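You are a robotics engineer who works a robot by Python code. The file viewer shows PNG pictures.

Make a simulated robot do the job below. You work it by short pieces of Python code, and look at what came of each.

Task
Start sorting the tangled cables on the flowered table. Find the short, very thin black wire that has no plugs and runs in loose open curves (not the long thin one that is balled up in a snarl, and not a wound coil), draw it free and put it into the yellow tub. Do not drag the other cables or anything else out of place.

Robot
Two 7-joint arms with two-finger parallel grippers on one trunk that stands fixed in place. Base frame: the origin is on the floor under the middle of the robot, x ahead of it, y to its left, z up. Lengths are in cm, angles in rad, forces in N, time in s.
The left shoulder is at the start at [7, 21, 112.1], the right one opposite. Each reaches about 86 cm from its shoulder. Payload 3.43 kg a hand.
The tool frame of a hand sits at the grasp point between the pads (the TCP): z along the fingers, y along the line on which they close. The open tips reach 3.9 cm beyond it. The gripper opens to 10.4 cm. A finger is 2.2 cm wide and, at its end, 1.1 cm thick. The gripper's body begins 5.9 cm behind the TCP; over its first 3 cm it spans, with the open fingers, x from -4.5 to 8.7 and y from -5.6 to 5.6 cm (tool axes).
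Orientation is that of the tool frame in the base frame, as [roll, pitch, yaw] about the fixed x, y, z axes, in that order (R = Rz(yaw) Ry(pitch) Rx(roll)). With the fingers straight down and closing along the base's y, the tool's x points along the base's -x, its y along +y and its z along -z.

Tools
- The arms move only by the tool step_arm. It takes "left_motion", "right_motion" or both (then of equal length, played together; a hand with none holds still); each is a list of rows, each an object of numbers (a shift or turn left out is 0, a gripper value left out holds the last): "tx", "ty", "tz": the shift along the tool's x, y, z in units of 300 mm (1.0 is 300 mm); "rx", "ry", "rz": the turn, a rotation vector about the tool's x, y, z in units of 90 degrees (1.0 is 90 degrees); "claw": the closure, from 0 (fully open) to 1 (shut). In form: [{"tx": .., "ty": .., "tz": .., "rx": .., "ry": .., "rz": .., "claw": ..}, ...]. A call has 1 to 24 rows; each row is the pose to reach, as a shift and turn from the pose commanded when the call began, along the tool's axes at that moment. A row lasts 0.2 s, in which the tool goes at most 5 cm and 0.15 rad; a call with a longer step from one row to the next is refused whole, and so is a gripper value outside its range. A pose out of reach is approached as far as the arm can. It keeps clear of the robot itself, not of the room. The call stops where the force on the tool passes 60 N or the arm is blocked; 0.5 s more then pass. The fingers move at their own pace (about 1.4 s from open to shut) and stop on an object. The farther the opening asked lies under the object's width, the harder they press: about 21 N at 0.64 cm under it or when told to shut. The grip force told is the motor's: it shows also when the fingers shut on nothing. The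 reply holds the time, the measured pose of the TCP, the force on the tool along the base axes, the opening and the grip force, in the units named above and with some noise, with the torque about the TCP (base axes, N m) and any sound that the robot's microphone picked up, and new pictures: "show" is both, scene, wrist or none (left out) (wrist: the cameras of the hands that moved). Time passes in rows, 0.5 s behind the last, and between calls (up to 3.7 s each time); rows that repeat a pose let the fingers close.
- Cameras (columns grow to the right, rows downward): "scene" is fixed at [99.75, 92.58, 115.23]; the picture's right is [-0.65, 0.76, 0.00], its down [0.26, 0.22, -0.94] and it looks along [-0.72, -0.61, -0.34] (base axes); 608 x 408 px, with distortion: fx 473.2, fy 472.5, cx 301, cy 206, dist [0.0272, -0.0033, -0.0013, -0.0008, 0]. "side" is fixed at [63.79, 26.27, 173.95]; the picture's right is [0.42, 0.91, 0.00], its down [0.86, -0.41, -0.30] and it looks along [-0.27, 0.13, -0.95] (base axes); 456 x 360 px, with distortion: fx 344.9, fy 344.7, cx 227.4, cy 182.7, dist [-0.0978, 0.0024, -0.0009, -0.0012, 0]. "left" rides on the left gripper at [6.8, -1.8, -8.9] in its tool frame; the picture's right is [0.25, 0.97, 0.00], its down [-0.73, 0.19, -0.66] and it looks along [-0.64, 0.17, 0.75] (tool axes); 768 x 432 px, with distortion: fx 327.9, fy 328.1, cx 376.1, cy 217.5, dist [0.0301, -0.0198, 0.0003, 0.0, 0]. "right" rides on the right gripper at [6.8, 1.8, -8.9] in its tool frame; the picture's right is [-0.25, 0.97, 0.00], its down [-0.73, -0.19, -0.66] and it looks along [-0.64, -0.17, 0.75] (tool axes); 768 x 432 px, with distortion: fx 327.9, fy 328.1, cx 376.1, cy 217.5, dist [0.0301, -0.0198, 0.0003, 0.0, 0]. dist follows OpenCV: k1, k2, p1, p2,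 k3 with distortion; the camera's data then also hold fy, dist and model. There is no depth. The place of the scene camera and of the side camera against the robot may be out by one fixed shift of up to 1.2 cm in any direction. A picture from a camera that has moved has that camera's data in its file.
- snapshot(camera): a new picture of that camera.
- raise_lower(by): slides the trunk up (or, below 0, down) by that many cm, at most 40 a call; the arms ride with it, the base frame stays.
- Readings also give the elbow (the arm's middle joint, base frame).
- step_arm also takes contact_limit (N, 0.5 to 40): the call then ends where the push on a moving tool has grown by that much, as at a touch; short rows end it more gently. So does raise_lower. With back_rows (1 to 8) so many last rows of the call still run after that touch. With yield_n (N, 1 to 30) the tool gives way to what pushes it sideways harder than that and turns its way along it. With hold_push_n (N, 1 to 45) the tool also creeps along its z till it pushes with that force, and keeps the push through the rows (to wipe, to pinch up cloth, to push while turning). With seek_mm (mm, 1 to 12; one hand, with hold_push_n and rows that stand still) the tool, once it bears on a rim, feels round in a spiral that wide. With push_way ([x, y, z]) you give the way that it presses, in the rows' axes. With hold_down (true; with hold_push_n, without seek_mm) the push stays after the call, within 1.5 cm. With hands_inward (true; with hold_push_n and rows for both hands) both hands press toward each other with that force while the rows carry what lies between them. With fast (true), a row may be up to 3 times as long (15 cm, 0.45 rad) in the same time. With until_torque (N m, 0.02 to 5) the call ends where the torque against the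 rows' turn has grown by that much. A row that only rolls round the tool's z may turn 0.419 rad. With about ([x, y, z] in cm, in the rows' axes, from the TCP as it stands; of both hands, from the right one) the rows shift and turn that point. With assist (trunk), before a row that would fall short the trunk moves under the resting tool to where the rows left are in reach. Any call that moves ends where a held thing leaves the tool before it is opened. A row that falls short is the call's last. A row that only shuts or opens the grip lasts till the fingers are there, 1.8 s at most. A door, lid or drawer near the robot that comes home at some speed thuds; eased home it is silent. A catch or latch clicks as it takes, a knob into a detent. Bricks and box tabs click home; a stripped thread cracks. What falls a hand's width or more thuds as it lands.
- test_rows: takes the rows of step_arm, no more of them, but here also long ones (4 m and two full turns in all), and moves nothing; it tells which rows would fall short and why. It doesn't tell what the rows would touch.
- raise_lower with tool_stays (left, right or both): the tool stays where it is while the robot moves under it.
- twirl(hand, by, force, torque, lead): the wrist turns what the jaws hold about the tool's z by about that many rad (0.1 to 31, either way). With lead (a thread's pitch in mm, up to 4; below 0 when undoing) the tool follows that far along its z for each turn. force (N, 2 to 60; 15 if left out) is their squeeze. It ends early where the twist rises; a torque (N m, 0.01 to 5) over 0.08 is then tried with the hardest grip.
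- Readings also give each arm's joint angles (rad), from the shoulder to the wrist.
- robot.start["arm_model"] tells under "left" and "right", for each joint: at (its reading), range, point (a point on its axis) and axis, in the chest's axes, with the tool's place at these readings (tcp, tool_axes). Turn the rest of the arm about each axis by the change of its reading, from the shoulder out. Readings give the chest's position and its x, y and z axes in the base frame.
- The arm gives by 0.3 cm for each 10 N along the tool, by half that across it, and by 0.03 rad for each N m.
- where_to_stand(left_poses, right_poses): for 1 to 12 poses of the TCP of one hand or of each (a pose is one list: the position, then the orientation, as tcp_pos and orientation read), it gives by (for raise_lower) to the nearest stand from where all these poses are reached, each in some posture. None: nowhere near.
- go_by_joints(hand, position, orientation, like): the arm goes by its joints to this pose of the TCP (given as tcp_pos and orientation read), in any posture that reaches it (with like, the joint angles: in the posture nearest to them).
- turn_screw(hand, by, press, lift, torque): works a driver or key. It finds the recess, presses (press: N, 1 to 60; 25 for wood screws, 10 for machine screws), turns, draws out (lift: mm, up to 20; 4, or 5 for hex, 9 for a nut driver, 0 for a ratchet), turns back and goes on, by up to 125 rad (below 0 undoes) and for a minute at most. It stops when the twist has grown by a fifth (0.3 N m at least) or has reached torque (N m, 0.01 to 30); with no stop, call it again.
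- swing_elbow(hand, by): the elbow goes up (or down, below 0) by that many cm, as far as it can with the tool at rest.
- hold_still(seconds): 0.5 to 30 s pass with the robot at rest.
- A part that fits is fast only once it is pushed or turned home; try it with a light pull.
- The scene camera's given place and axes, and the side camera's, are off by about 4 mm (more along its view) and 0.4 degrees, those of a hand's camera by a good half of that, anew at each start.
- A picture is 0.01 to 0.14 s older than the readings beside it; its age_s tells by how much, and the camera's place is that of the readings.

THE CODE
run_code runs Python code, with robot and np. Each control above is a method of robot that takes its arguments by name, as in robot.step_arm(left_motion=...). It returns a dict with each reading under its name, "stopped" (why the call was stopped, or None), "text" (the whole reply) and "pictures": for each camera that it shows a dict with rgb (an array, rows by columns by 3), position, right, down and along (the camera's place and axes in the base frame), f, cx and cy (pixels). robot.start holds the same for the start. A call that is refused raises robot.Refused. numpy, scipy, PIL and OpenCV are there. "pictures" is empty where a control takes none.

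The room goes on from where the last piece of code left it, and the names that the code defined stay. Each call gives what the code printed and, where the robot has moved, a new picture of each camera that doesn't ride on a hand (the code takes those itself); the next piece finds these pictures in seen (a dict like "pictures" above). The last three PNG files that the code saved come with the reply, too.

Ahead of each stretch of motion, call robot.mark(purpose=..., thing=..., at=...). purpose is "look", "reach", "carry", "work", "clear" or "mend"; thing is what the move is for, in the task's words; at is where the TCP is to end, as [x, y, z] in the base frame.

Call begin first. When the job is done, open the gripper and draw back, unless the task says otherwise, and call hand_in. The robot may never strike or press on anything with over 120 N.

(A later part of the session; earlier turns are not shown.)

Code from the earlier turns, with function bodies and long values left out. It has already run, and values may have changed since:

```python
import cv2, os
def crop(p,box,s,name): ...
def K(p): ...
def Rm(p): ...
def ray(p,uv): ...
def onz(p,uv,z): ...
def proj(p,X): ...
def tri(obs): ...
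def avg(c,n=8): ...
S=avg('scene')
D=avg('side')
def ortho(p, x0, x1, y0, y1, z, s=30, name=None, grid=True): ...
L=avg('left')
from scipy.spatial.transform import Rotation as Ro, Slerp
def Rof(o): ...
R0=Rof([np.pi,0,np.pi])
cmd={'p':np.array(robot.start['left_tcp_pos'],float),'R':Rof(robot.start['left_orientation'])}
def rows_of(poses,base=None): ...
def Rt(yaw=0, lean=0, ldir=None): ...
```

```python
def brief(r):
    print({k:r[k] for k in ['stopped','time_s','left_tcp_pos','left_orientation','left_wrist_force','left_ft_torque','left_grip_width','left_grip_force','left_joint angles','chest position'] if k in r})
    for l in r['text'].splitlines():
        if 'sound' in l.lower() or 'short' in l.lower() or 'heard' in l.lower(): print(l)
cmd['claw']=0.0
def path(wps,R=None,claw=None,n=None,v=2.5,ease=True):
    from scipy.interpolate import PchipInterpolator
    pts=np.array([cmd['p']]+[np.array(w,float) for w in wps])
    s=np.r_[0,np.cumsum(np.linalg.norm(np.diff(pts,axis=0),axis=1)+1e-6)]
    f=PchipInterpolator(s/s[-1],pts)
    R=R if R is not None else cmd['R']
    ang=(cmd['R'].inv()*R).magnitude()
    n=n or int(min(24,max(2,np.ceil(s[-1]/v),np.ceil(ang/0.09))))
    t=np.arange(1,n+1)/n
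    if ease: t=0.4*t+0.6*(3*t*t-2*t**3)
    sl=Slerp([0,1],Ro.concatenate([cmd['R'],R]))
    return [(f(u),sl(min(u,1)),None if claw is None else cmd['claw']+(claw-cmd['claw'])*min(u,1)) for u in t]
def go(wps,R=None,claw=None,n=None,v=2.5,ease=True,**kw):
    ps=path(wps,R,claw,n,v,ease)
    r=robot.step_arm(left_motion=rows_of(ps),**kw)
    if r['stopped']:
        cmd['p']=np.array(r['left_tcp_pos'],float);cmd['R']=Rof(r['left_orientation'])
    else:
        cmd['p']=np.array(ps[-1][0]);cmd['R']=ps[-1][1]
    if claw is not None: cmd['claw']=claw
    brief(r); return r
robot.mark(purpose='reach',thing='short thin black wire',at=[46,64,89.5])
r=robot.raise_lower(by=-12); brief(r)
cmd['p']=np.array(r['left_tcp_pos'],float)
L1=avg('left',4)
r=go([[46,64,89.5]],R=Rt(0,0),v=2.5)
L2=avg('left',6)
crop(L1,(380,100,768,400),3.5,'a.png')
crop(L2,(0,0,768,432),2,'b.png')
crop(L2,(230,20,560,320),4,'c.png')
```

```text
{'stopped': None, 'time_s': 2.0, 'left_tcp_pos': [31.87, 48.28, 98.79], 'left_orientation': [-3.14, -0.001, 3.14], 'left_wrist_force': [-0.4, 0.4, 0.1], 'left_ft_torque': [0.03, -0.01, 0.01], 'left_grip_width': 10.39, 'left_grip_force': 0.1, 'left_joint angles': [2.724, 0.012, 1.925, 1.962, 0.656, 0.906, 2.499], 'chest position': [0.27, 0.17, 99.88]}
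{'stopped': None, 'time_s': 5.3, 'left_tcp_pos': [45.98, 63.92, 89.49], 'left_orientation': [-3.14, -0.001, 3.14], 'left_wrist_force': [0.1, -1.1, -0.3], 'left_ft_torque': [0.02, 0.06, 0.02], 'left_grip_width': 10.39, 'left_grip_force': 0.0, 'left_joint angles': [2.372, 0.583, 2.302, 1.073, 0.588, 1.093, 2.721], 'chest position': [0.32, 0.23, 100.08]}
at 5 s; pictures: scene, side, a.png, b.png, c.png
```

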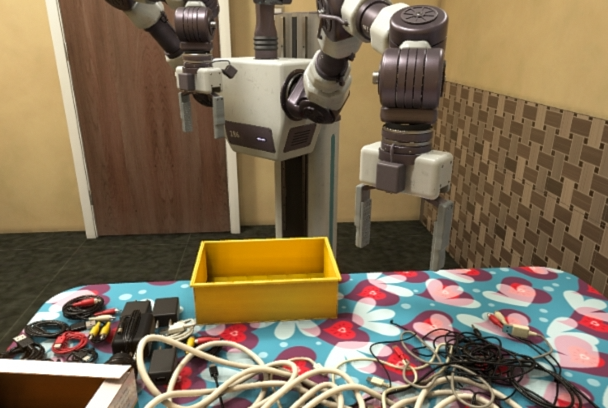

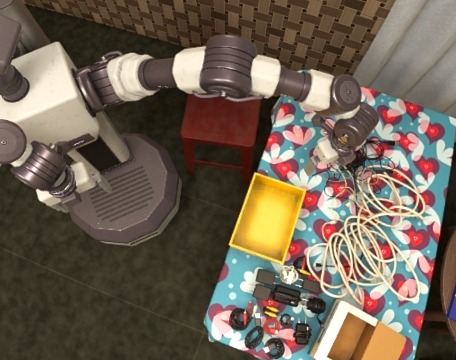

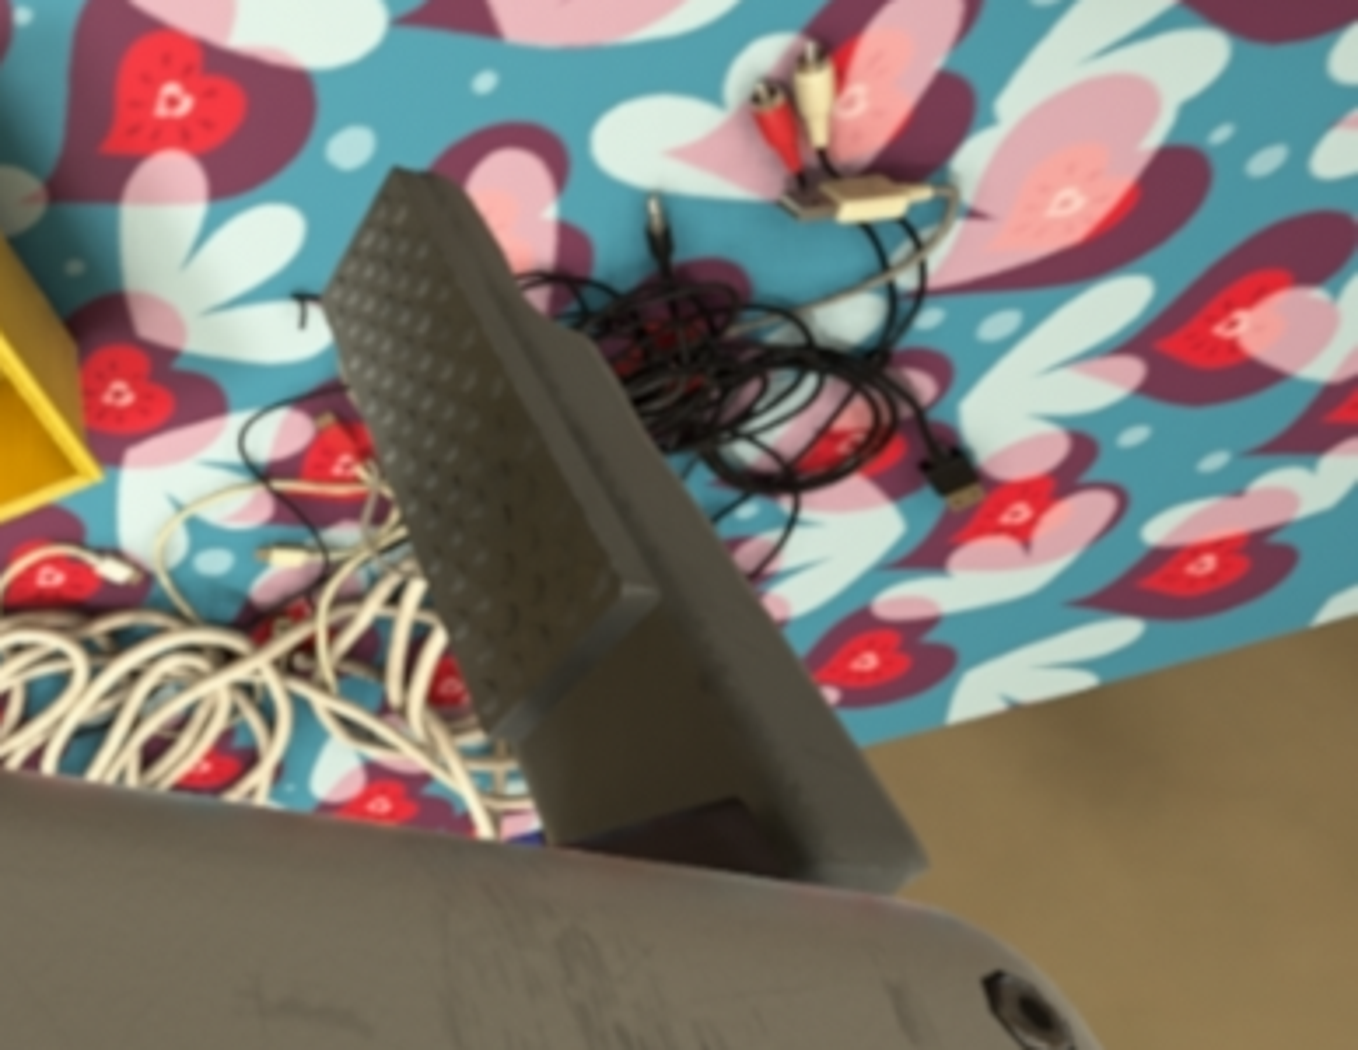

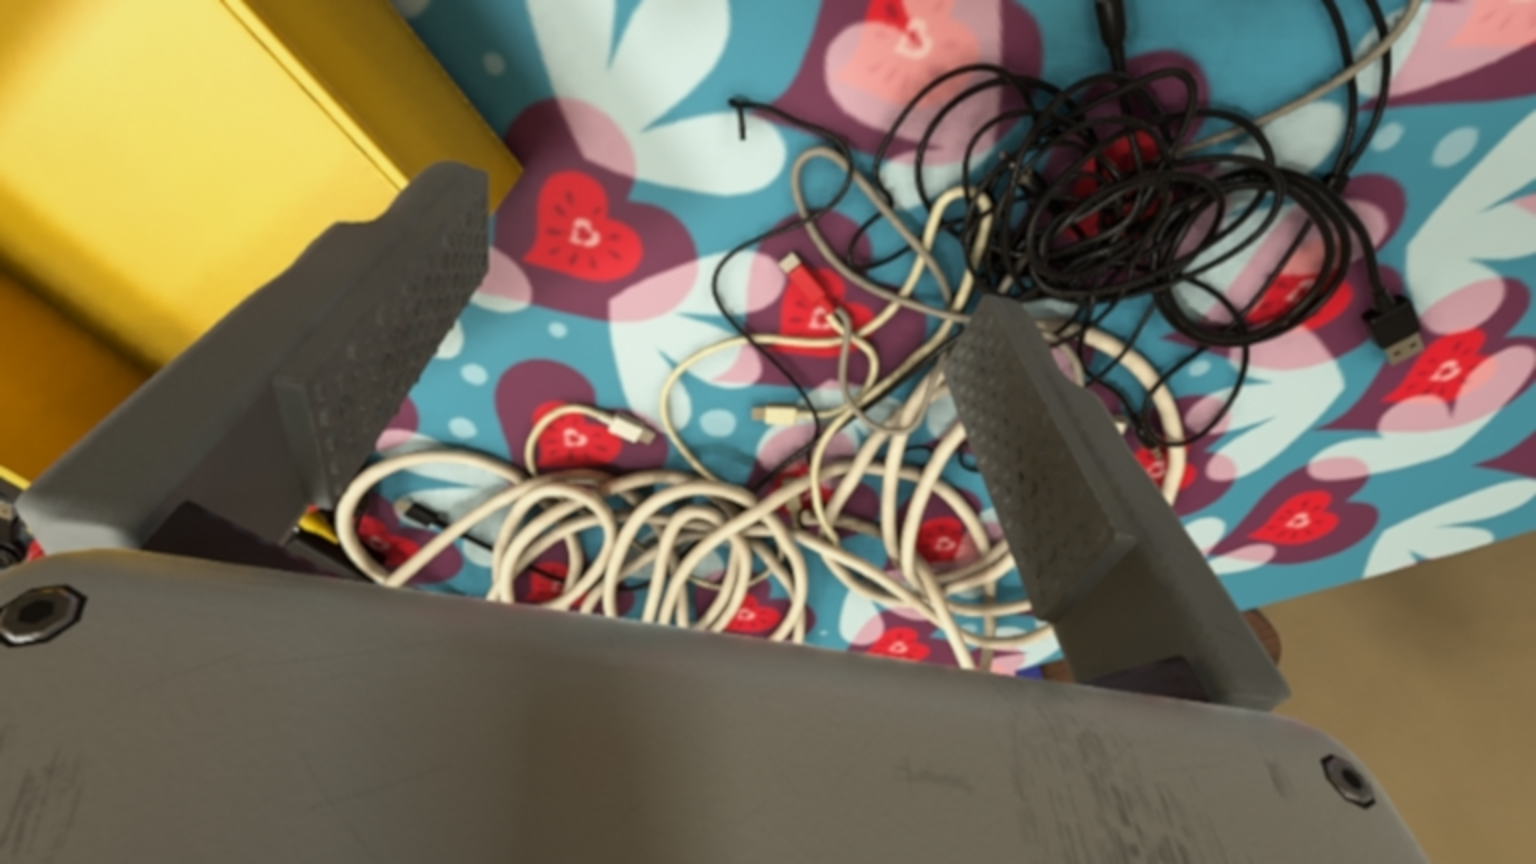

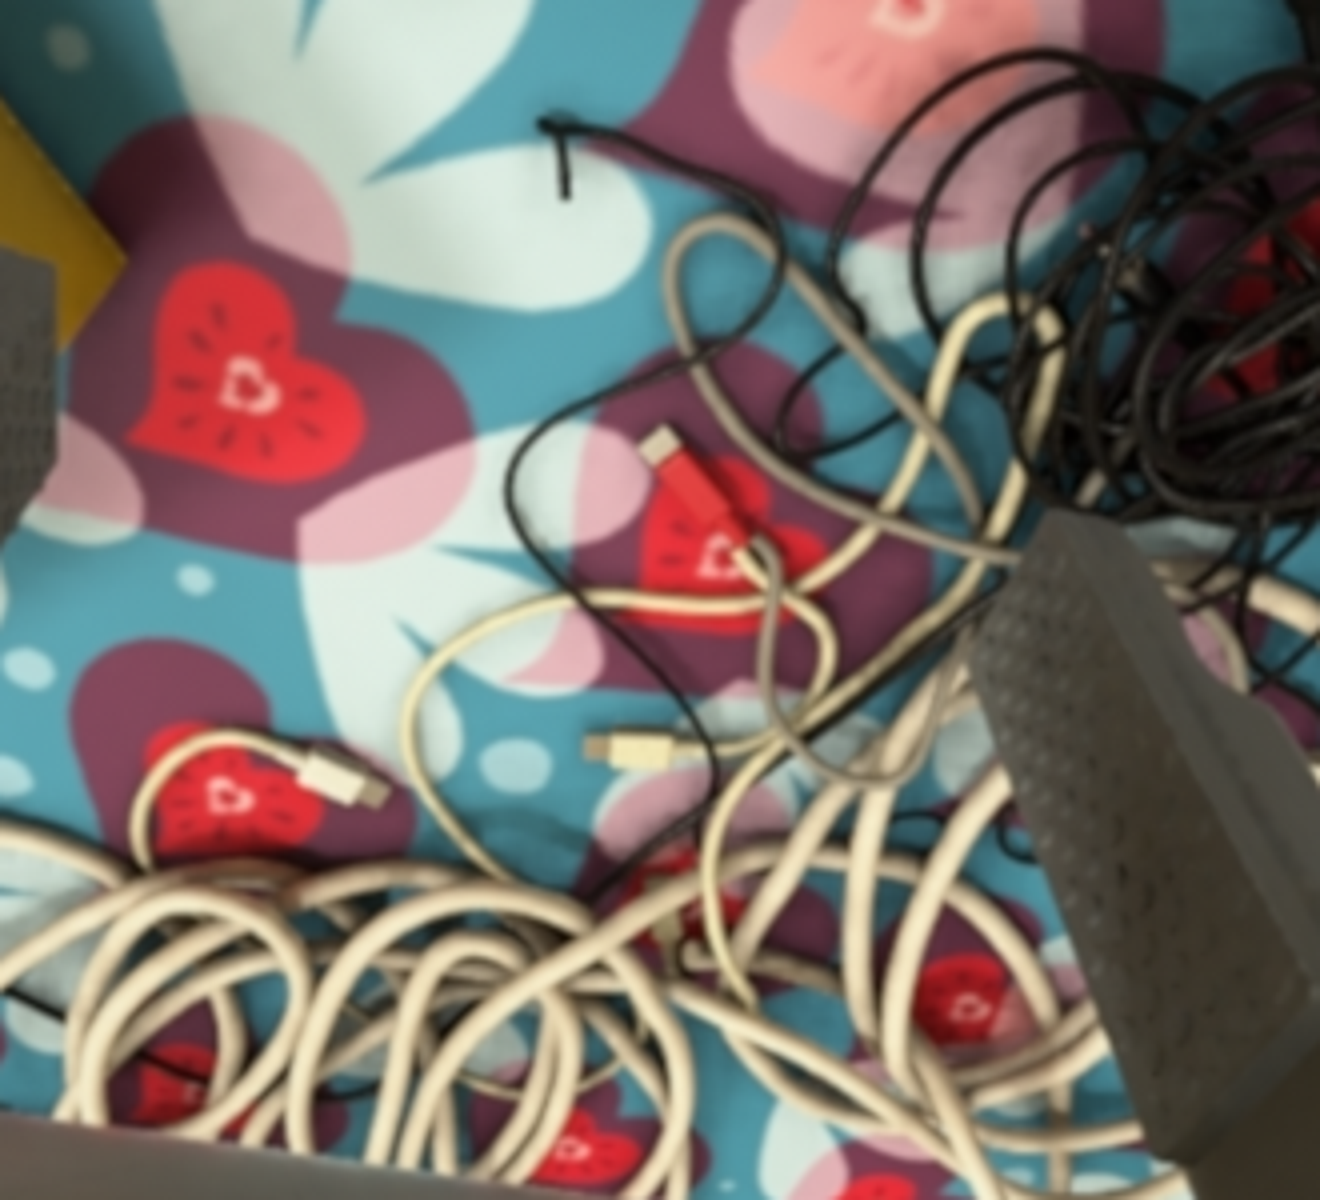

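```python
L2=avg('left',16)
def sharp(p,sig=1.1,it=15):
    im=(p['rgb'].astype(np.float32)/255)**2.2+0.003; est=im.copy()
    for i in range(it):
        est*=cv2.GaussianBlur(im/cv2.GaussianBlur(est,(0,0),sig),(0,0),sig)
    q=dict(p);q['rgb']=(np.clip(est-0.003,0,1)**(1/2.8)*255).astype(np.uint8);return q
L2s=sharp(L2)
crop(L2s,(360,180,510,290),9,'a.png')
crop(L2s,(480,120,650,260),8,'b.png')
crop(sharp(D,0.8,12),(335,160,405,240),14,'c.png')
```

```text
at 5 s; pictures: a.png, b.png, c.png
```

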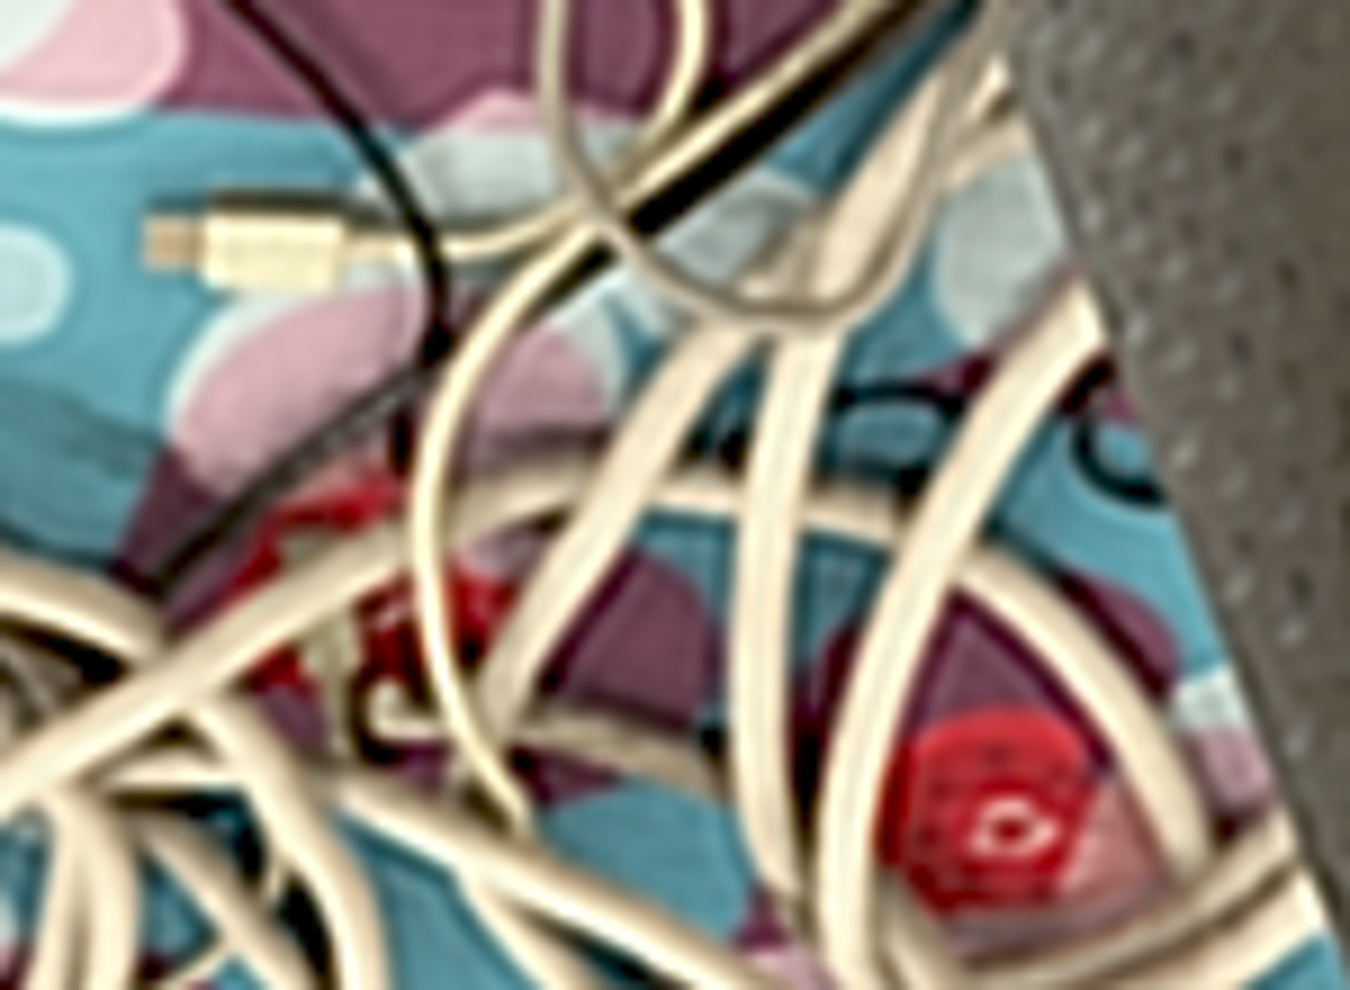

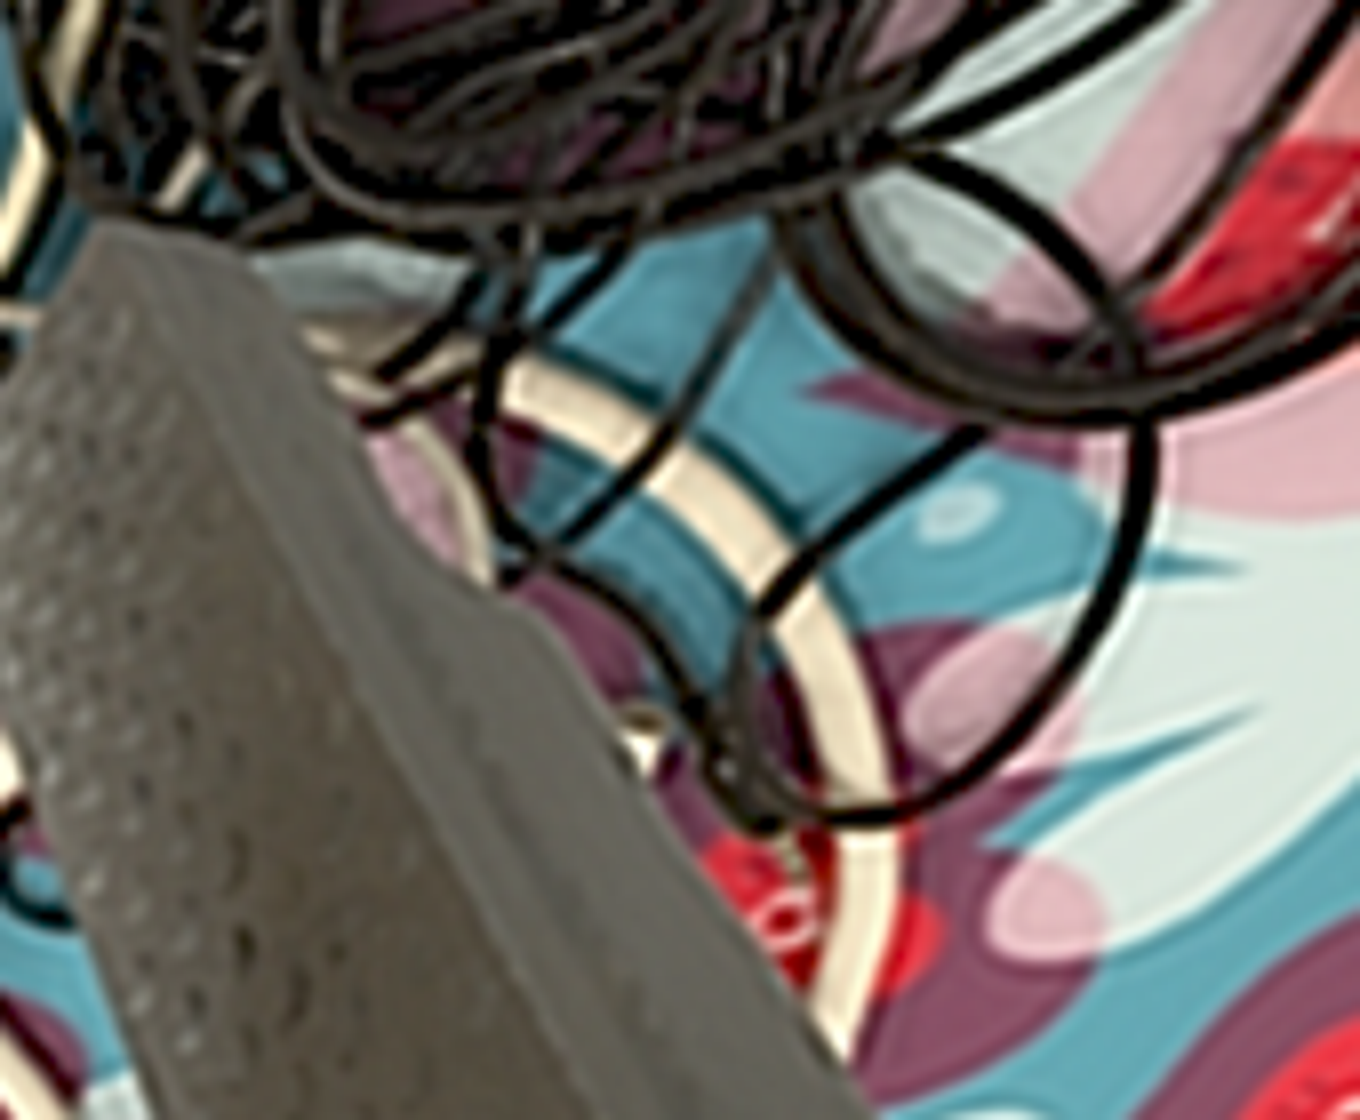

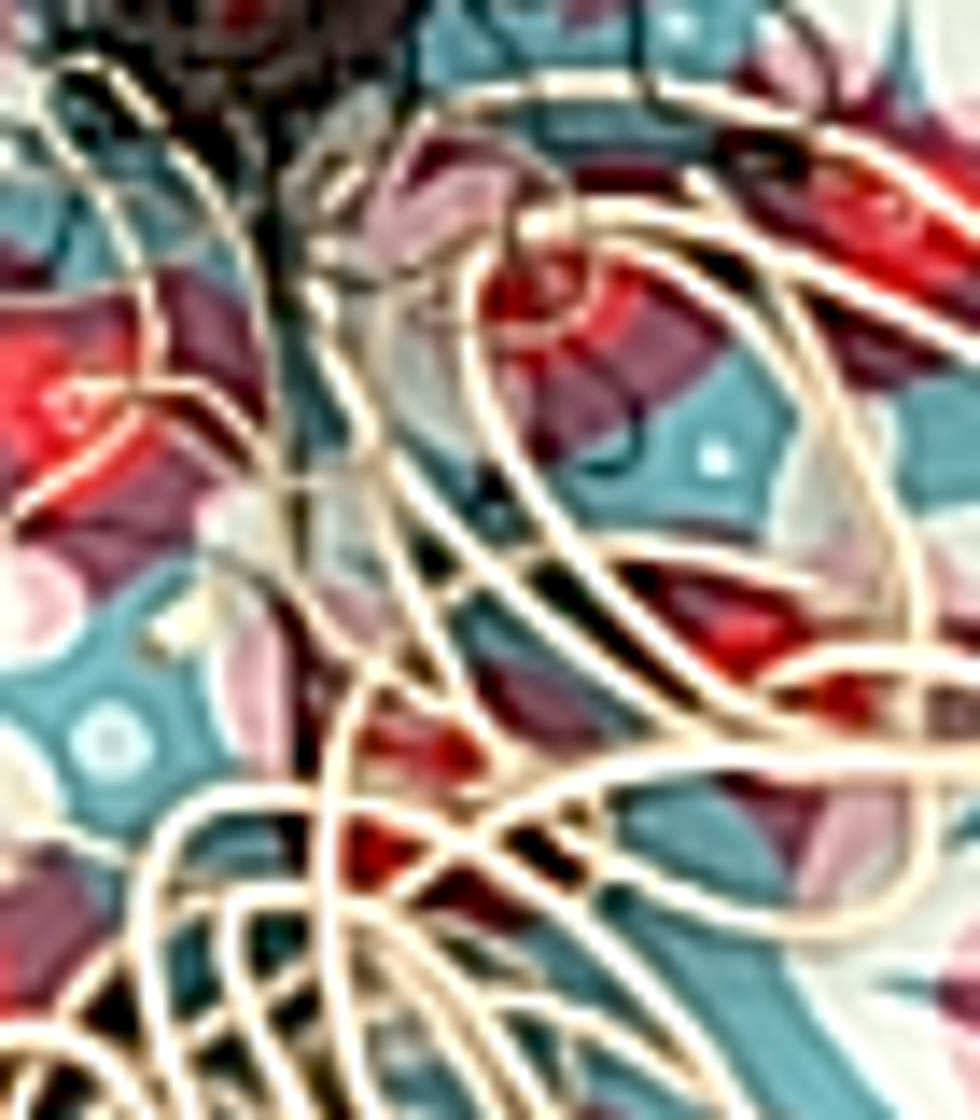

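```python
def shift(a,b):
    a=cv2.cvtColor(a,cv2.COLOR_RGB2GRAY).astype(np.float32);b=cv2.cvtColor(b,cv2.COLOR_RGB2GRAY).astype(np.float32)
    m=45
    res=cv2.matchTemplate(a,b[m:-m,m:-m],cv2.TM_CCOEFF_NORMED);_,mx,_,loc=cv2.minMaxLoc(res)
    return (loc[1]-m)/30,(loc[0]-m)/30,round(mx,3)
for z in [74.0,74.3,74.6,74.9,75.2]:
    o=lambda p:ortho(p,42,58,57,65,z,30,grid=False)
    print(z,np.round(shift(o(L),o(L2)),2),np.round(shift(o(L1),o(L2)),2),np.round(shift(o(S),o(L2)),2),np.round(shift(o(D),o(L2)),2))
ortho(L2,42,62,58,78,74.8,55,'a.png')
ortho(S,42,62,58,86,74.8,50,'b.png')
crop(sharp(S,0.7,10),(420,350,530,408),12,'c.png')
```

```text
74.0 [-0.1  -0.03  0.99] [-0.2  -0.03  0.98] [-1.2  -0.07  0.98] [-0.67  0.97  0.98]
74.3 [-0.13 -0.17  0.99] [-0.27 -0.17  0.98] [-0.7   0.13  0.97] [-0.47  0.83  0.98]
74.6 [-0.17 -0.27  0.99] [-0.37 -0.3   0.98] [-0.2   0.33  0.97] [-0.3   0.7   0.97]
74.9 [-0.2  -0.37  0.99] [-0.47 -0.47  0.98] [0.3  0.57 0.96] [-0.1   0.57  0.96]
75.2 [-0.23 -0.47  0.98] [-0.53 -0.6   0.98] [0.8  0.77 0.96] [0.07 0.43 0.96]
at 5 s; pictures: a.png, b.png, c.png
```

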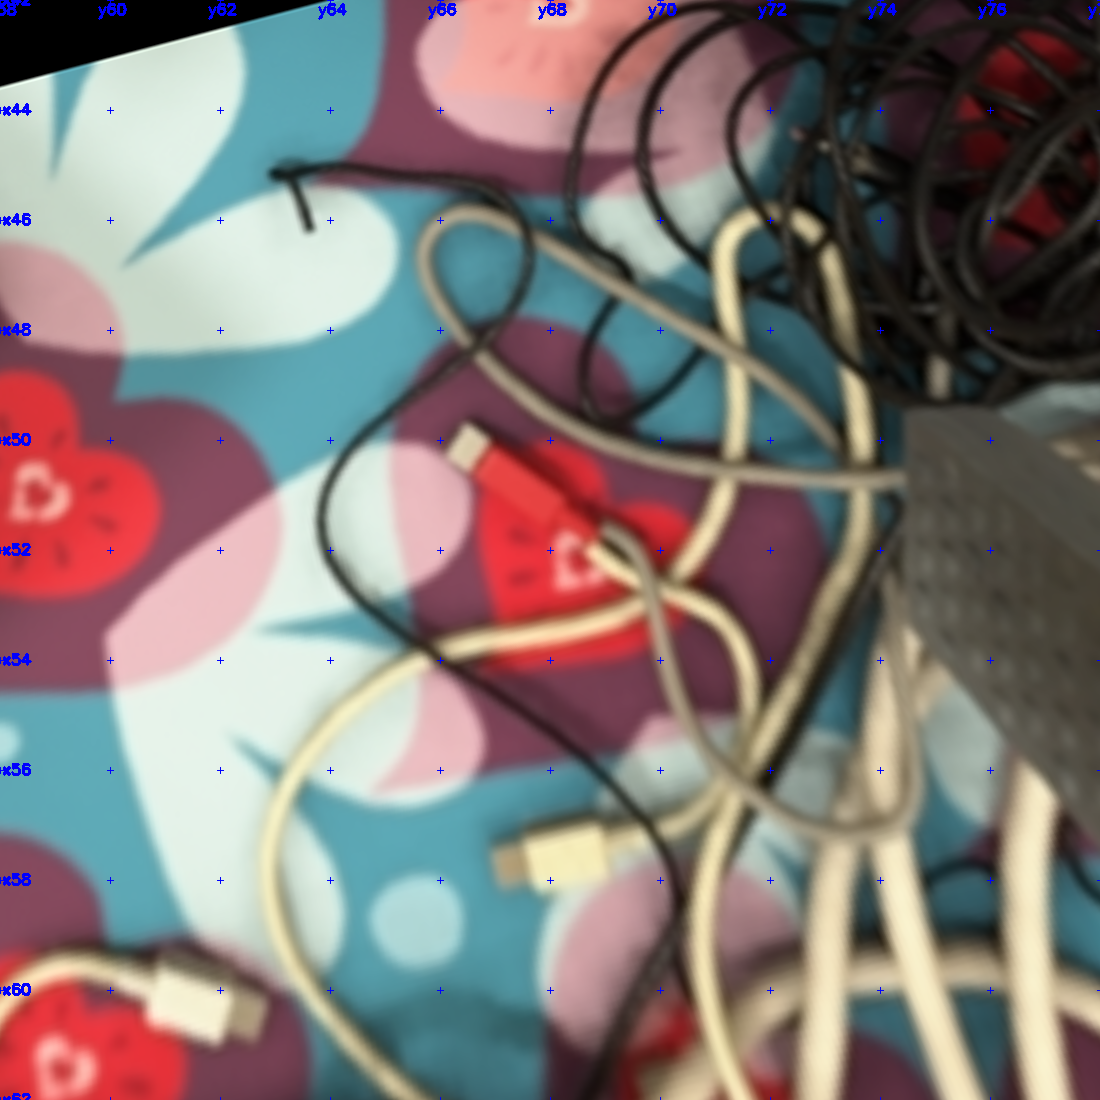

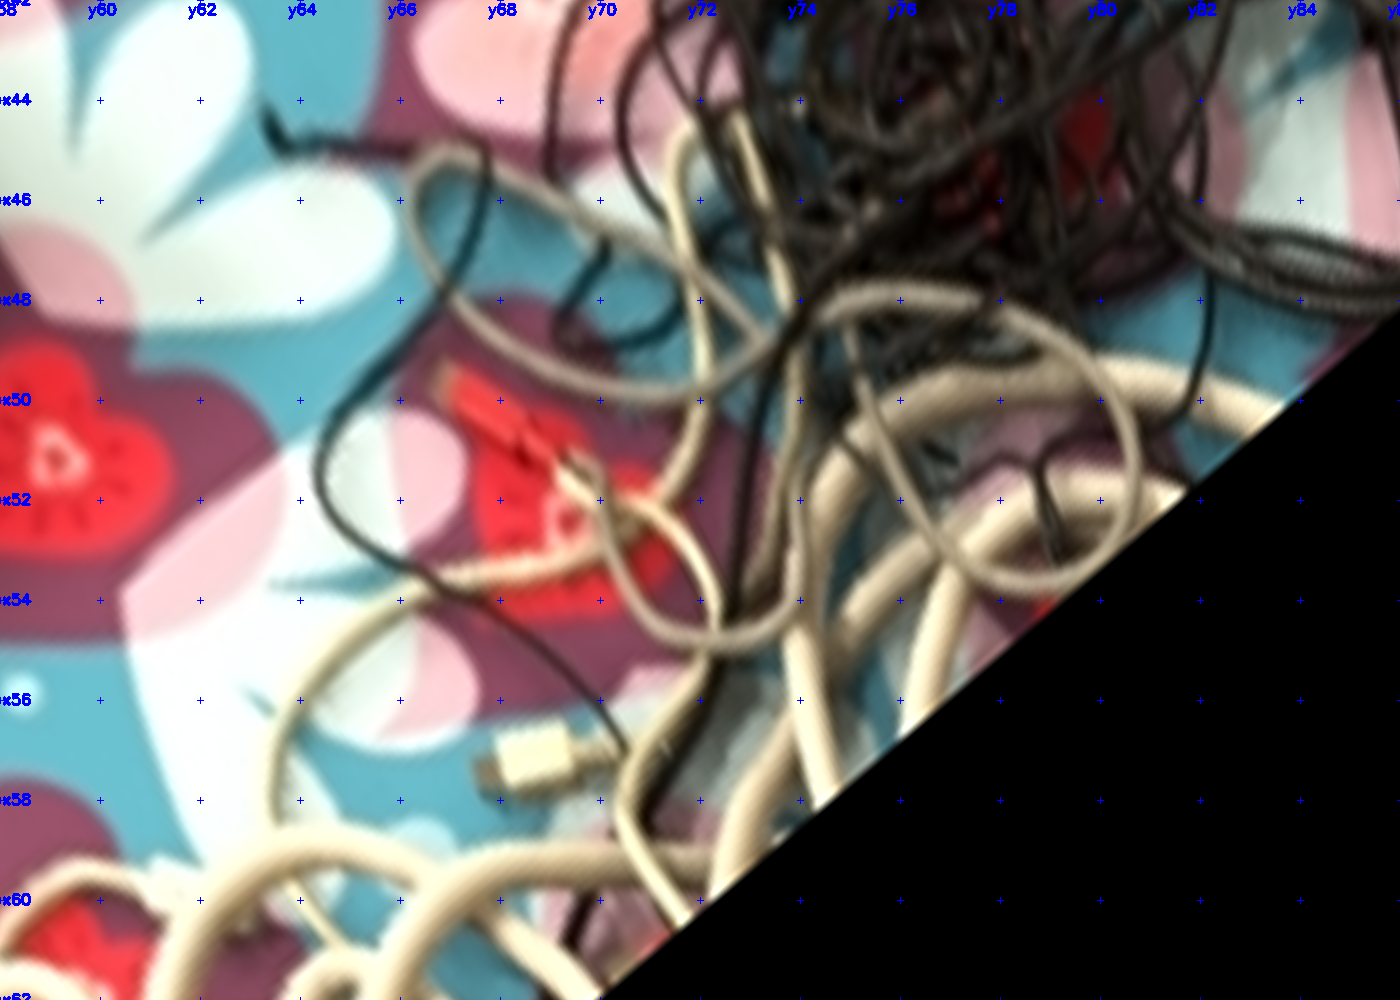

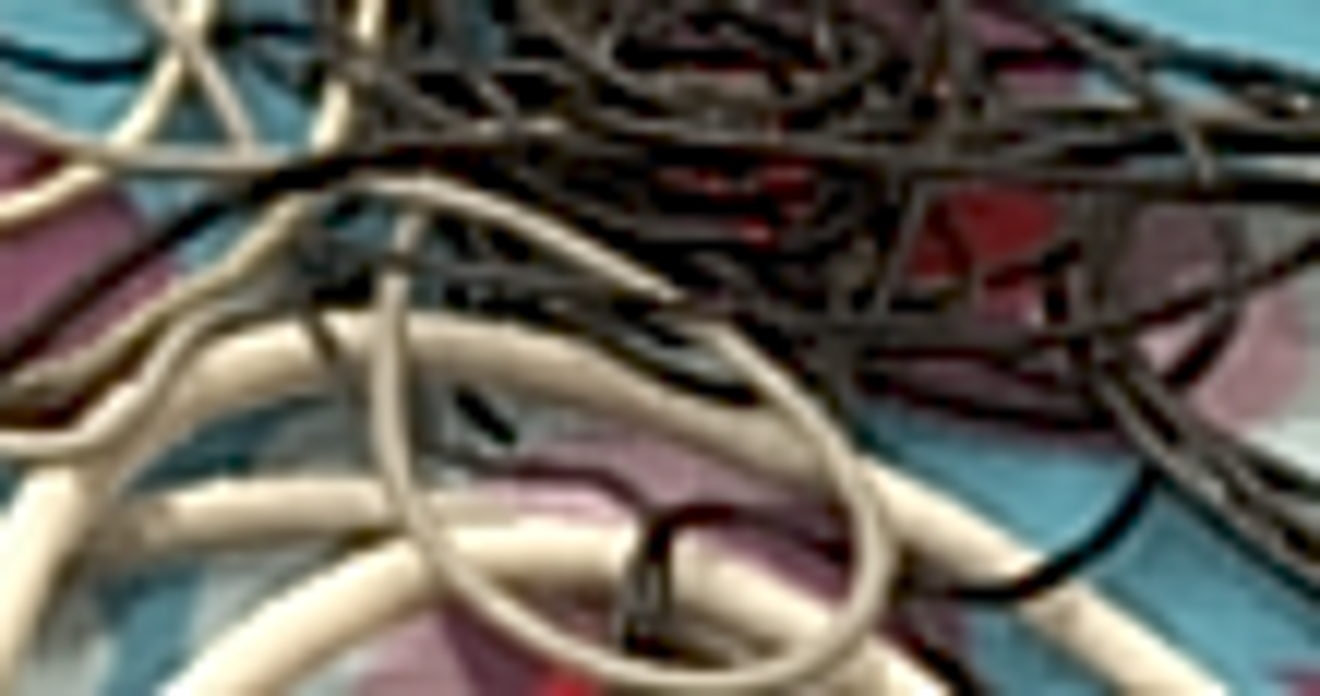

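```python
robot.mark(purpose='reach',thing='short thin black wire',at=[51.6,63.85,78.1])
ps=path([[50.6,63.87,84.5],[51.6,63.85,80.2]],claw=1-2.0/10.4,n=9)
c=1-2.0/10.4
ps=[(p,R,min(c,c*(i+1)/6)) for i,(p,R,_) in enumerate(ps)]
r=robot.step_arm(left_motion=rows_of(ps)); brief(r)
cmd['p']=np.array(ps[-1][0]);cmd['claw']=c
L3=avg('left',6)
crop(L3,(180,0,620,330),3,'a.png')
ortho(L3,46,62,58,78,74.2,55,'b.png')
for z in [73.6,73.9,74.2,74.5,74.8]:
    o=lambda p:ortho(p,47.5,54,56.5,62,z,30,grid=False)
    print(z,np.round(shift(o(L2),o(L3)),2),np.round(shift(o(L1),o(L3)),2))
print(proj(L3,[np.array(r['left_tcp_pos'])+[dx,dy,-3.9] for dx in(-1.1,1.1) for dy in (-1,1)]))
```

```text
{'stopped': None, 'time_s': 7.5, 'left_tcp_pos': [51.48, 63.8, 80.17], 'left_orientation': [-3.139, -0.006, 3.141], 'left_wrist_force': [0.7, 0.3, -0.7], 'left_ft_torque': [0.01, 0.02, -0.05], 'left_grip_width': 2.01, 'left_grip_force': 0.1, 'left_joint angles': [2.077, 0.667, 2.566, 0.845, 0.492, 1.077, 2.756], 'chest position': [0.36, 0.25, 100.08]}
73.6 [0.03 0.13 0.98] [-0.03  0.3   0.93]
73.9 [0.   0.13 0.98] [-0.17  0.13  0.94]
74.2 [-0.03  0.1   0.98] [-0.27 -0.03  0.94]
74.5 [-0.03  0.07  0.98] [-0.37 -0.2   0.93]
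74.8 [-0.07  0.07  0.98] [-0.47 -0.4   0.93]
[[364.202 113.134]
 [410.667 125.017]
 [352.855 158.726]
 [395.235 168.498]]
at 8 s; pictures: scene, side, a.png, b.png
```

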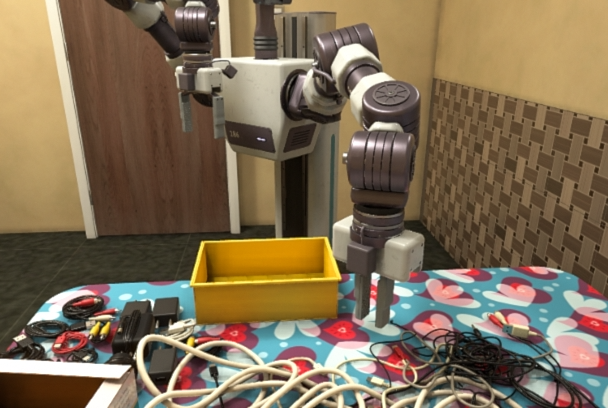

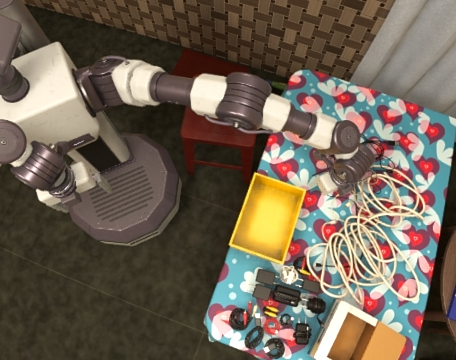

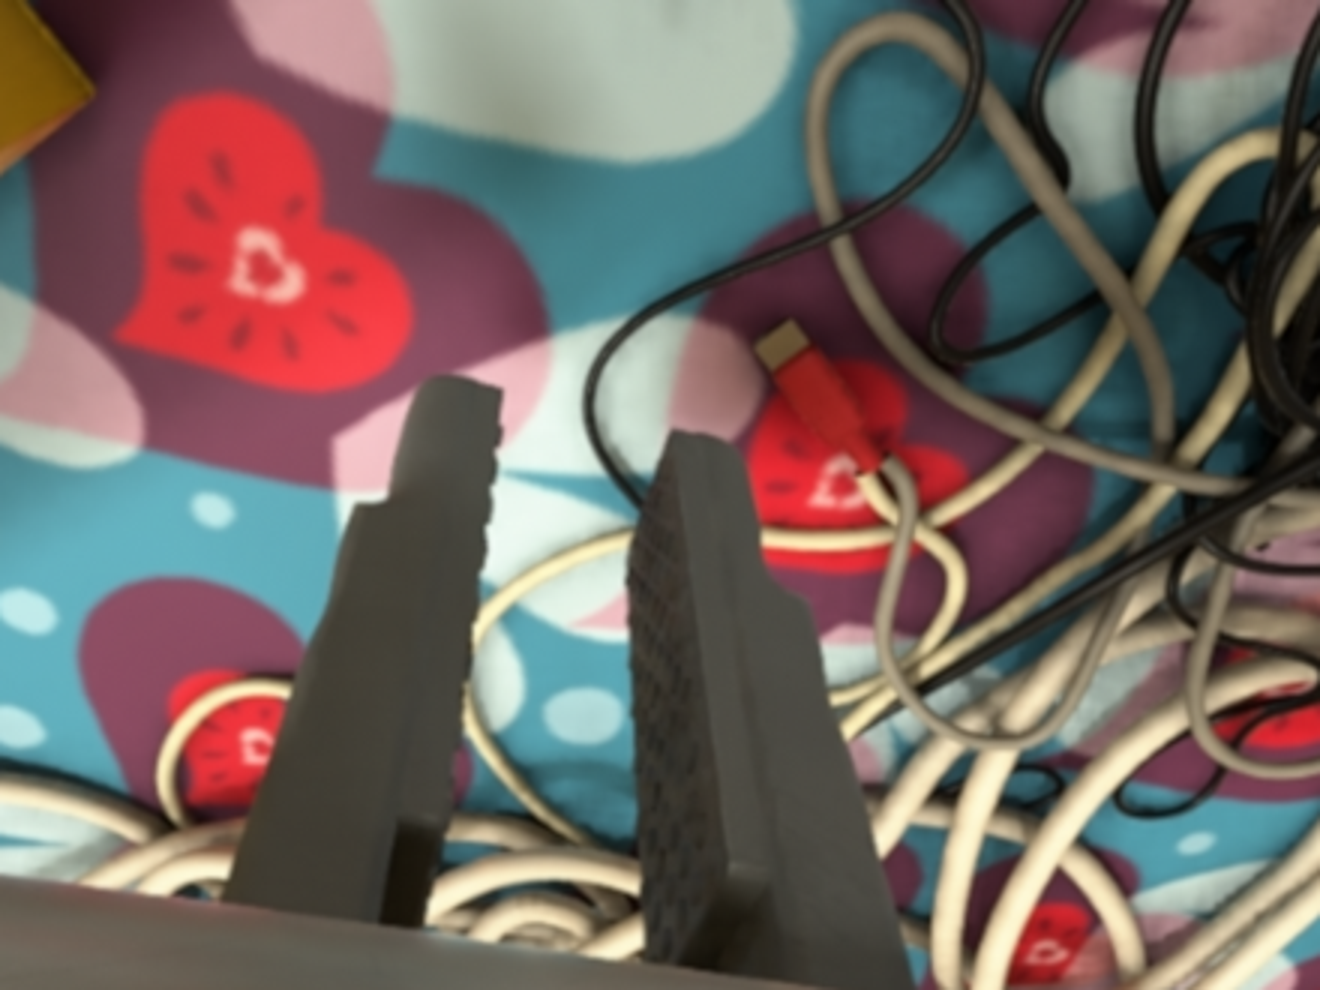

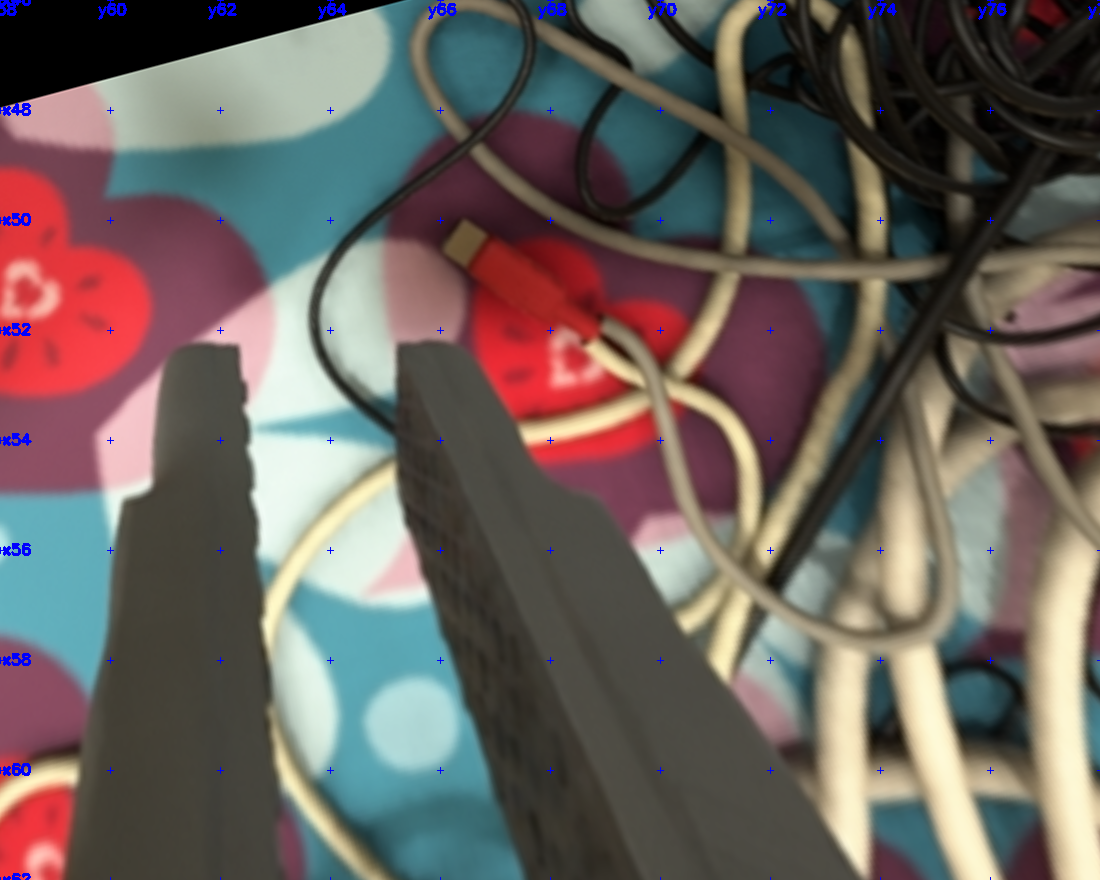

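```python
print(robot.test_rows(left_motion=rows_of([([51.5,64.05,77.2],cmd['R'])]))['text'])
r=go([[51.5,64.05,79.2],[51.5,64.05,77.2]],n=12,ease=False,contact_limit=3)
print(r['text'])
L4=avg('left',4)
crop(L4,(250,20,550,260),4,'a.png')
crop(avg('scene',4),(330,290,450,380),9,'b.png')
```

```text
every row is in reach
{'stopped': None, 'time_s': 10.4, 'left_tcp_pos': [51.49, 64.03, 77.25], 'left_orientation': [-3.139, -0.005, 3.141], 'left_wrist_force': [-1.0, -0.4, 0.7], 'left_ft_torque': [0.0, 0.0, -0.01], 'left_grip_width': 2.01, 'left_grip_force': 0.2, 'left_joint angles': [1.995, 0.682, 2.564, 0.81, 0.569, 1.028, 2.817], 'chest position': [0.36, 0.25, 100.08]}
time_s: 10.4
left_tcp_pos: [51.49, 64.03, 77.25]
left_orientation: [-3.139, -0.005, 3.141]
left_wrist_force: [-1.0, -0.4, 0.7]
left_ft_torque: [0.0, 0.0, -0.01]
left_grip_width: 2.01
left_grip_force: 0.2
left_joint angles: [1.995, 0.682, 2.564, 0.81, 0.569, 1.028, 2.817]
left_elbow: [32.27, 44.52, 108.72]
right_tcp_pos: [30.53, 3.64, 96.18]
right_orientation: [-3.141, -0.002, -3.14]
right_wrist_force: [-0.1, 0.1, 0.3]
right_ft_torque: [0.0, -0.01, 0.0]
right_grip_width: 10.4
right_grip_force: 0.1
right_joint angles: [2.374, 0.086, -1.506, 2.093, -1.204, 0.737, -2.536]
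right_elbow: [31.54, -21.17, 126.06]
left joints allow a turn about the tool's z of: [6.283, -0.175]
trunk travel left (down, up): [-49.5, 44.5]
chest position: [0.36, 0.25, 100.08]
chest axes: [[1.0, 0.0, -0.0036], [0.0, 1.0, -0.0024], [0.0036, 0.0024, 1.0]]
at 10 s; pictures: scene, side, a.png, b.png
```

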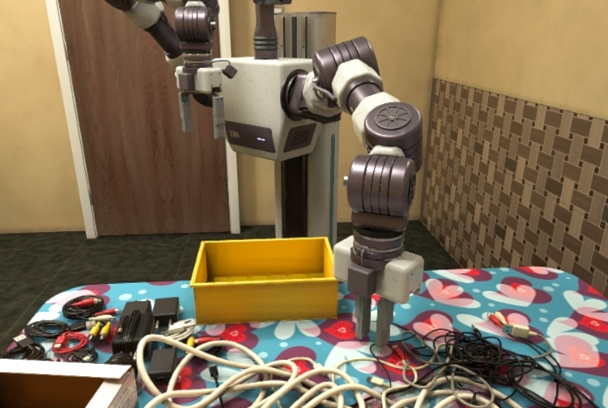

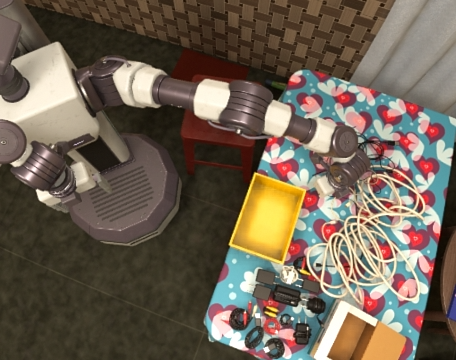

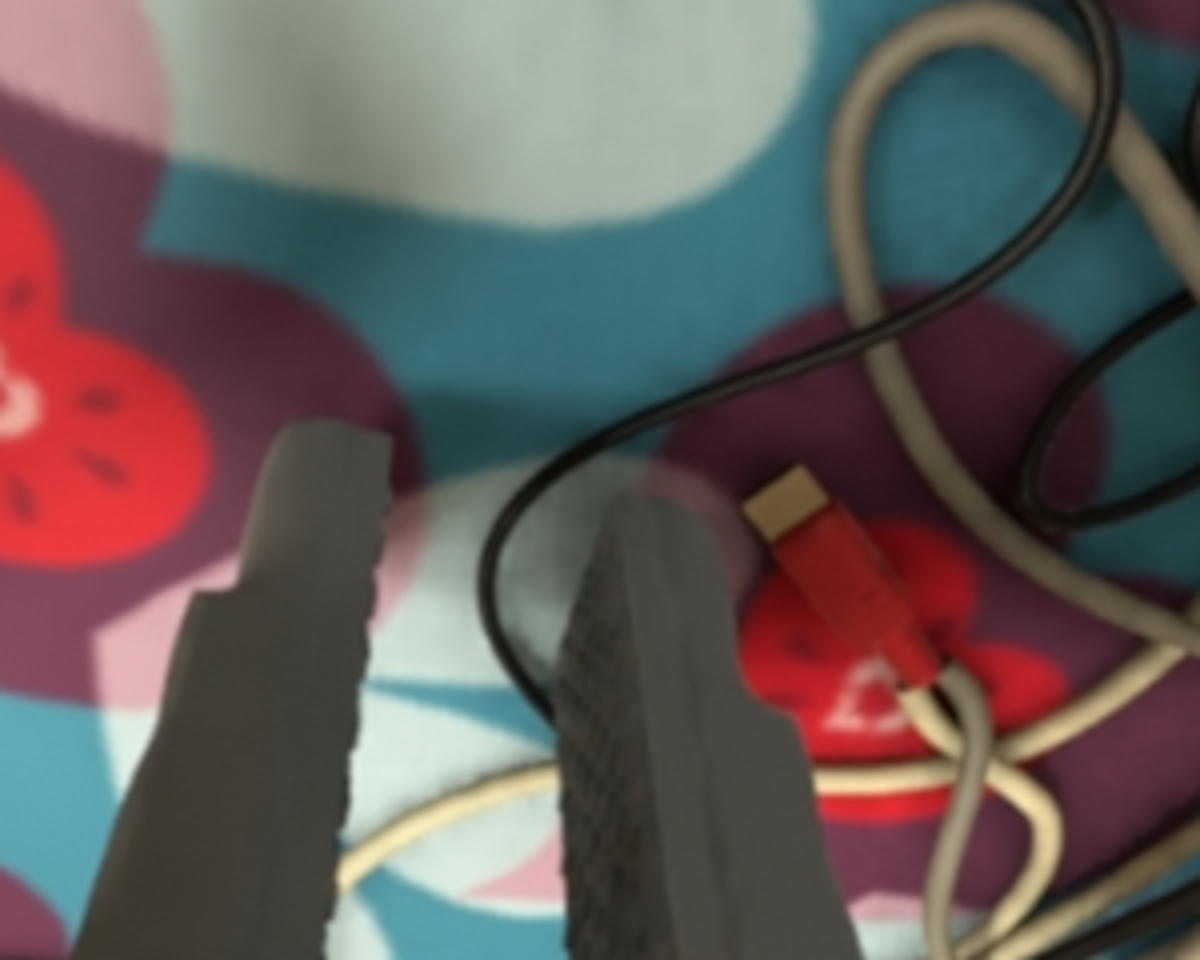

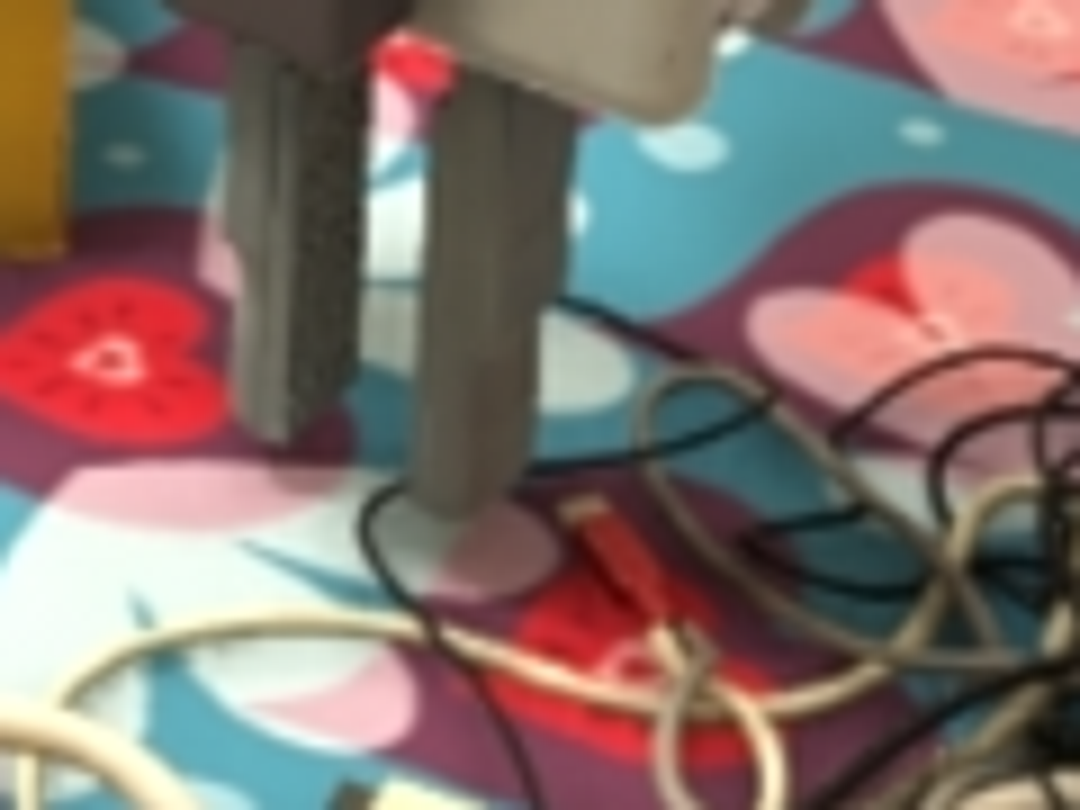

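```python
print(robot.test_rows(left_motion=rows_of([([51.5,64.05,75.4],cmd['R'])]))['text'])
r=go([[51.55,64.1,75.4]],n=9,ease=False,contact_limit=3)
L4=avg('left',4)
crop(L4,(250,20,550,260),4,'a.png')
crop(avg('scene',4),(330,290,450,380),9,'b.png')
```

```text
every row is in reach
{'stopped': "stopped in row 7 (left hand): the force on the tool changed by as much as was asked; the commanded pose now lies on the row's line, as far along as the tool got", 'time_s': 12.2, 'left_tcp_pos': [51.49, 64.0, 76.44], 'left_orientation': [-3.139, -0.005, 3.141], 'left_wrist_force': [-0.4, -0.3, 1.4], 'left_ft_torque': [0.02, -0.01, 0.0], 'left_grip_width': 2.01, 'left_grip_force': 0.1, 'left_joint angles': [1.96, 0.691, 2.56, 0.778, 0.62, 1.018, 2.861], 'chest position': [0.35, 0.23, 100.08]}
at 12 s; pictures: scene, side, a.png, b.png
```

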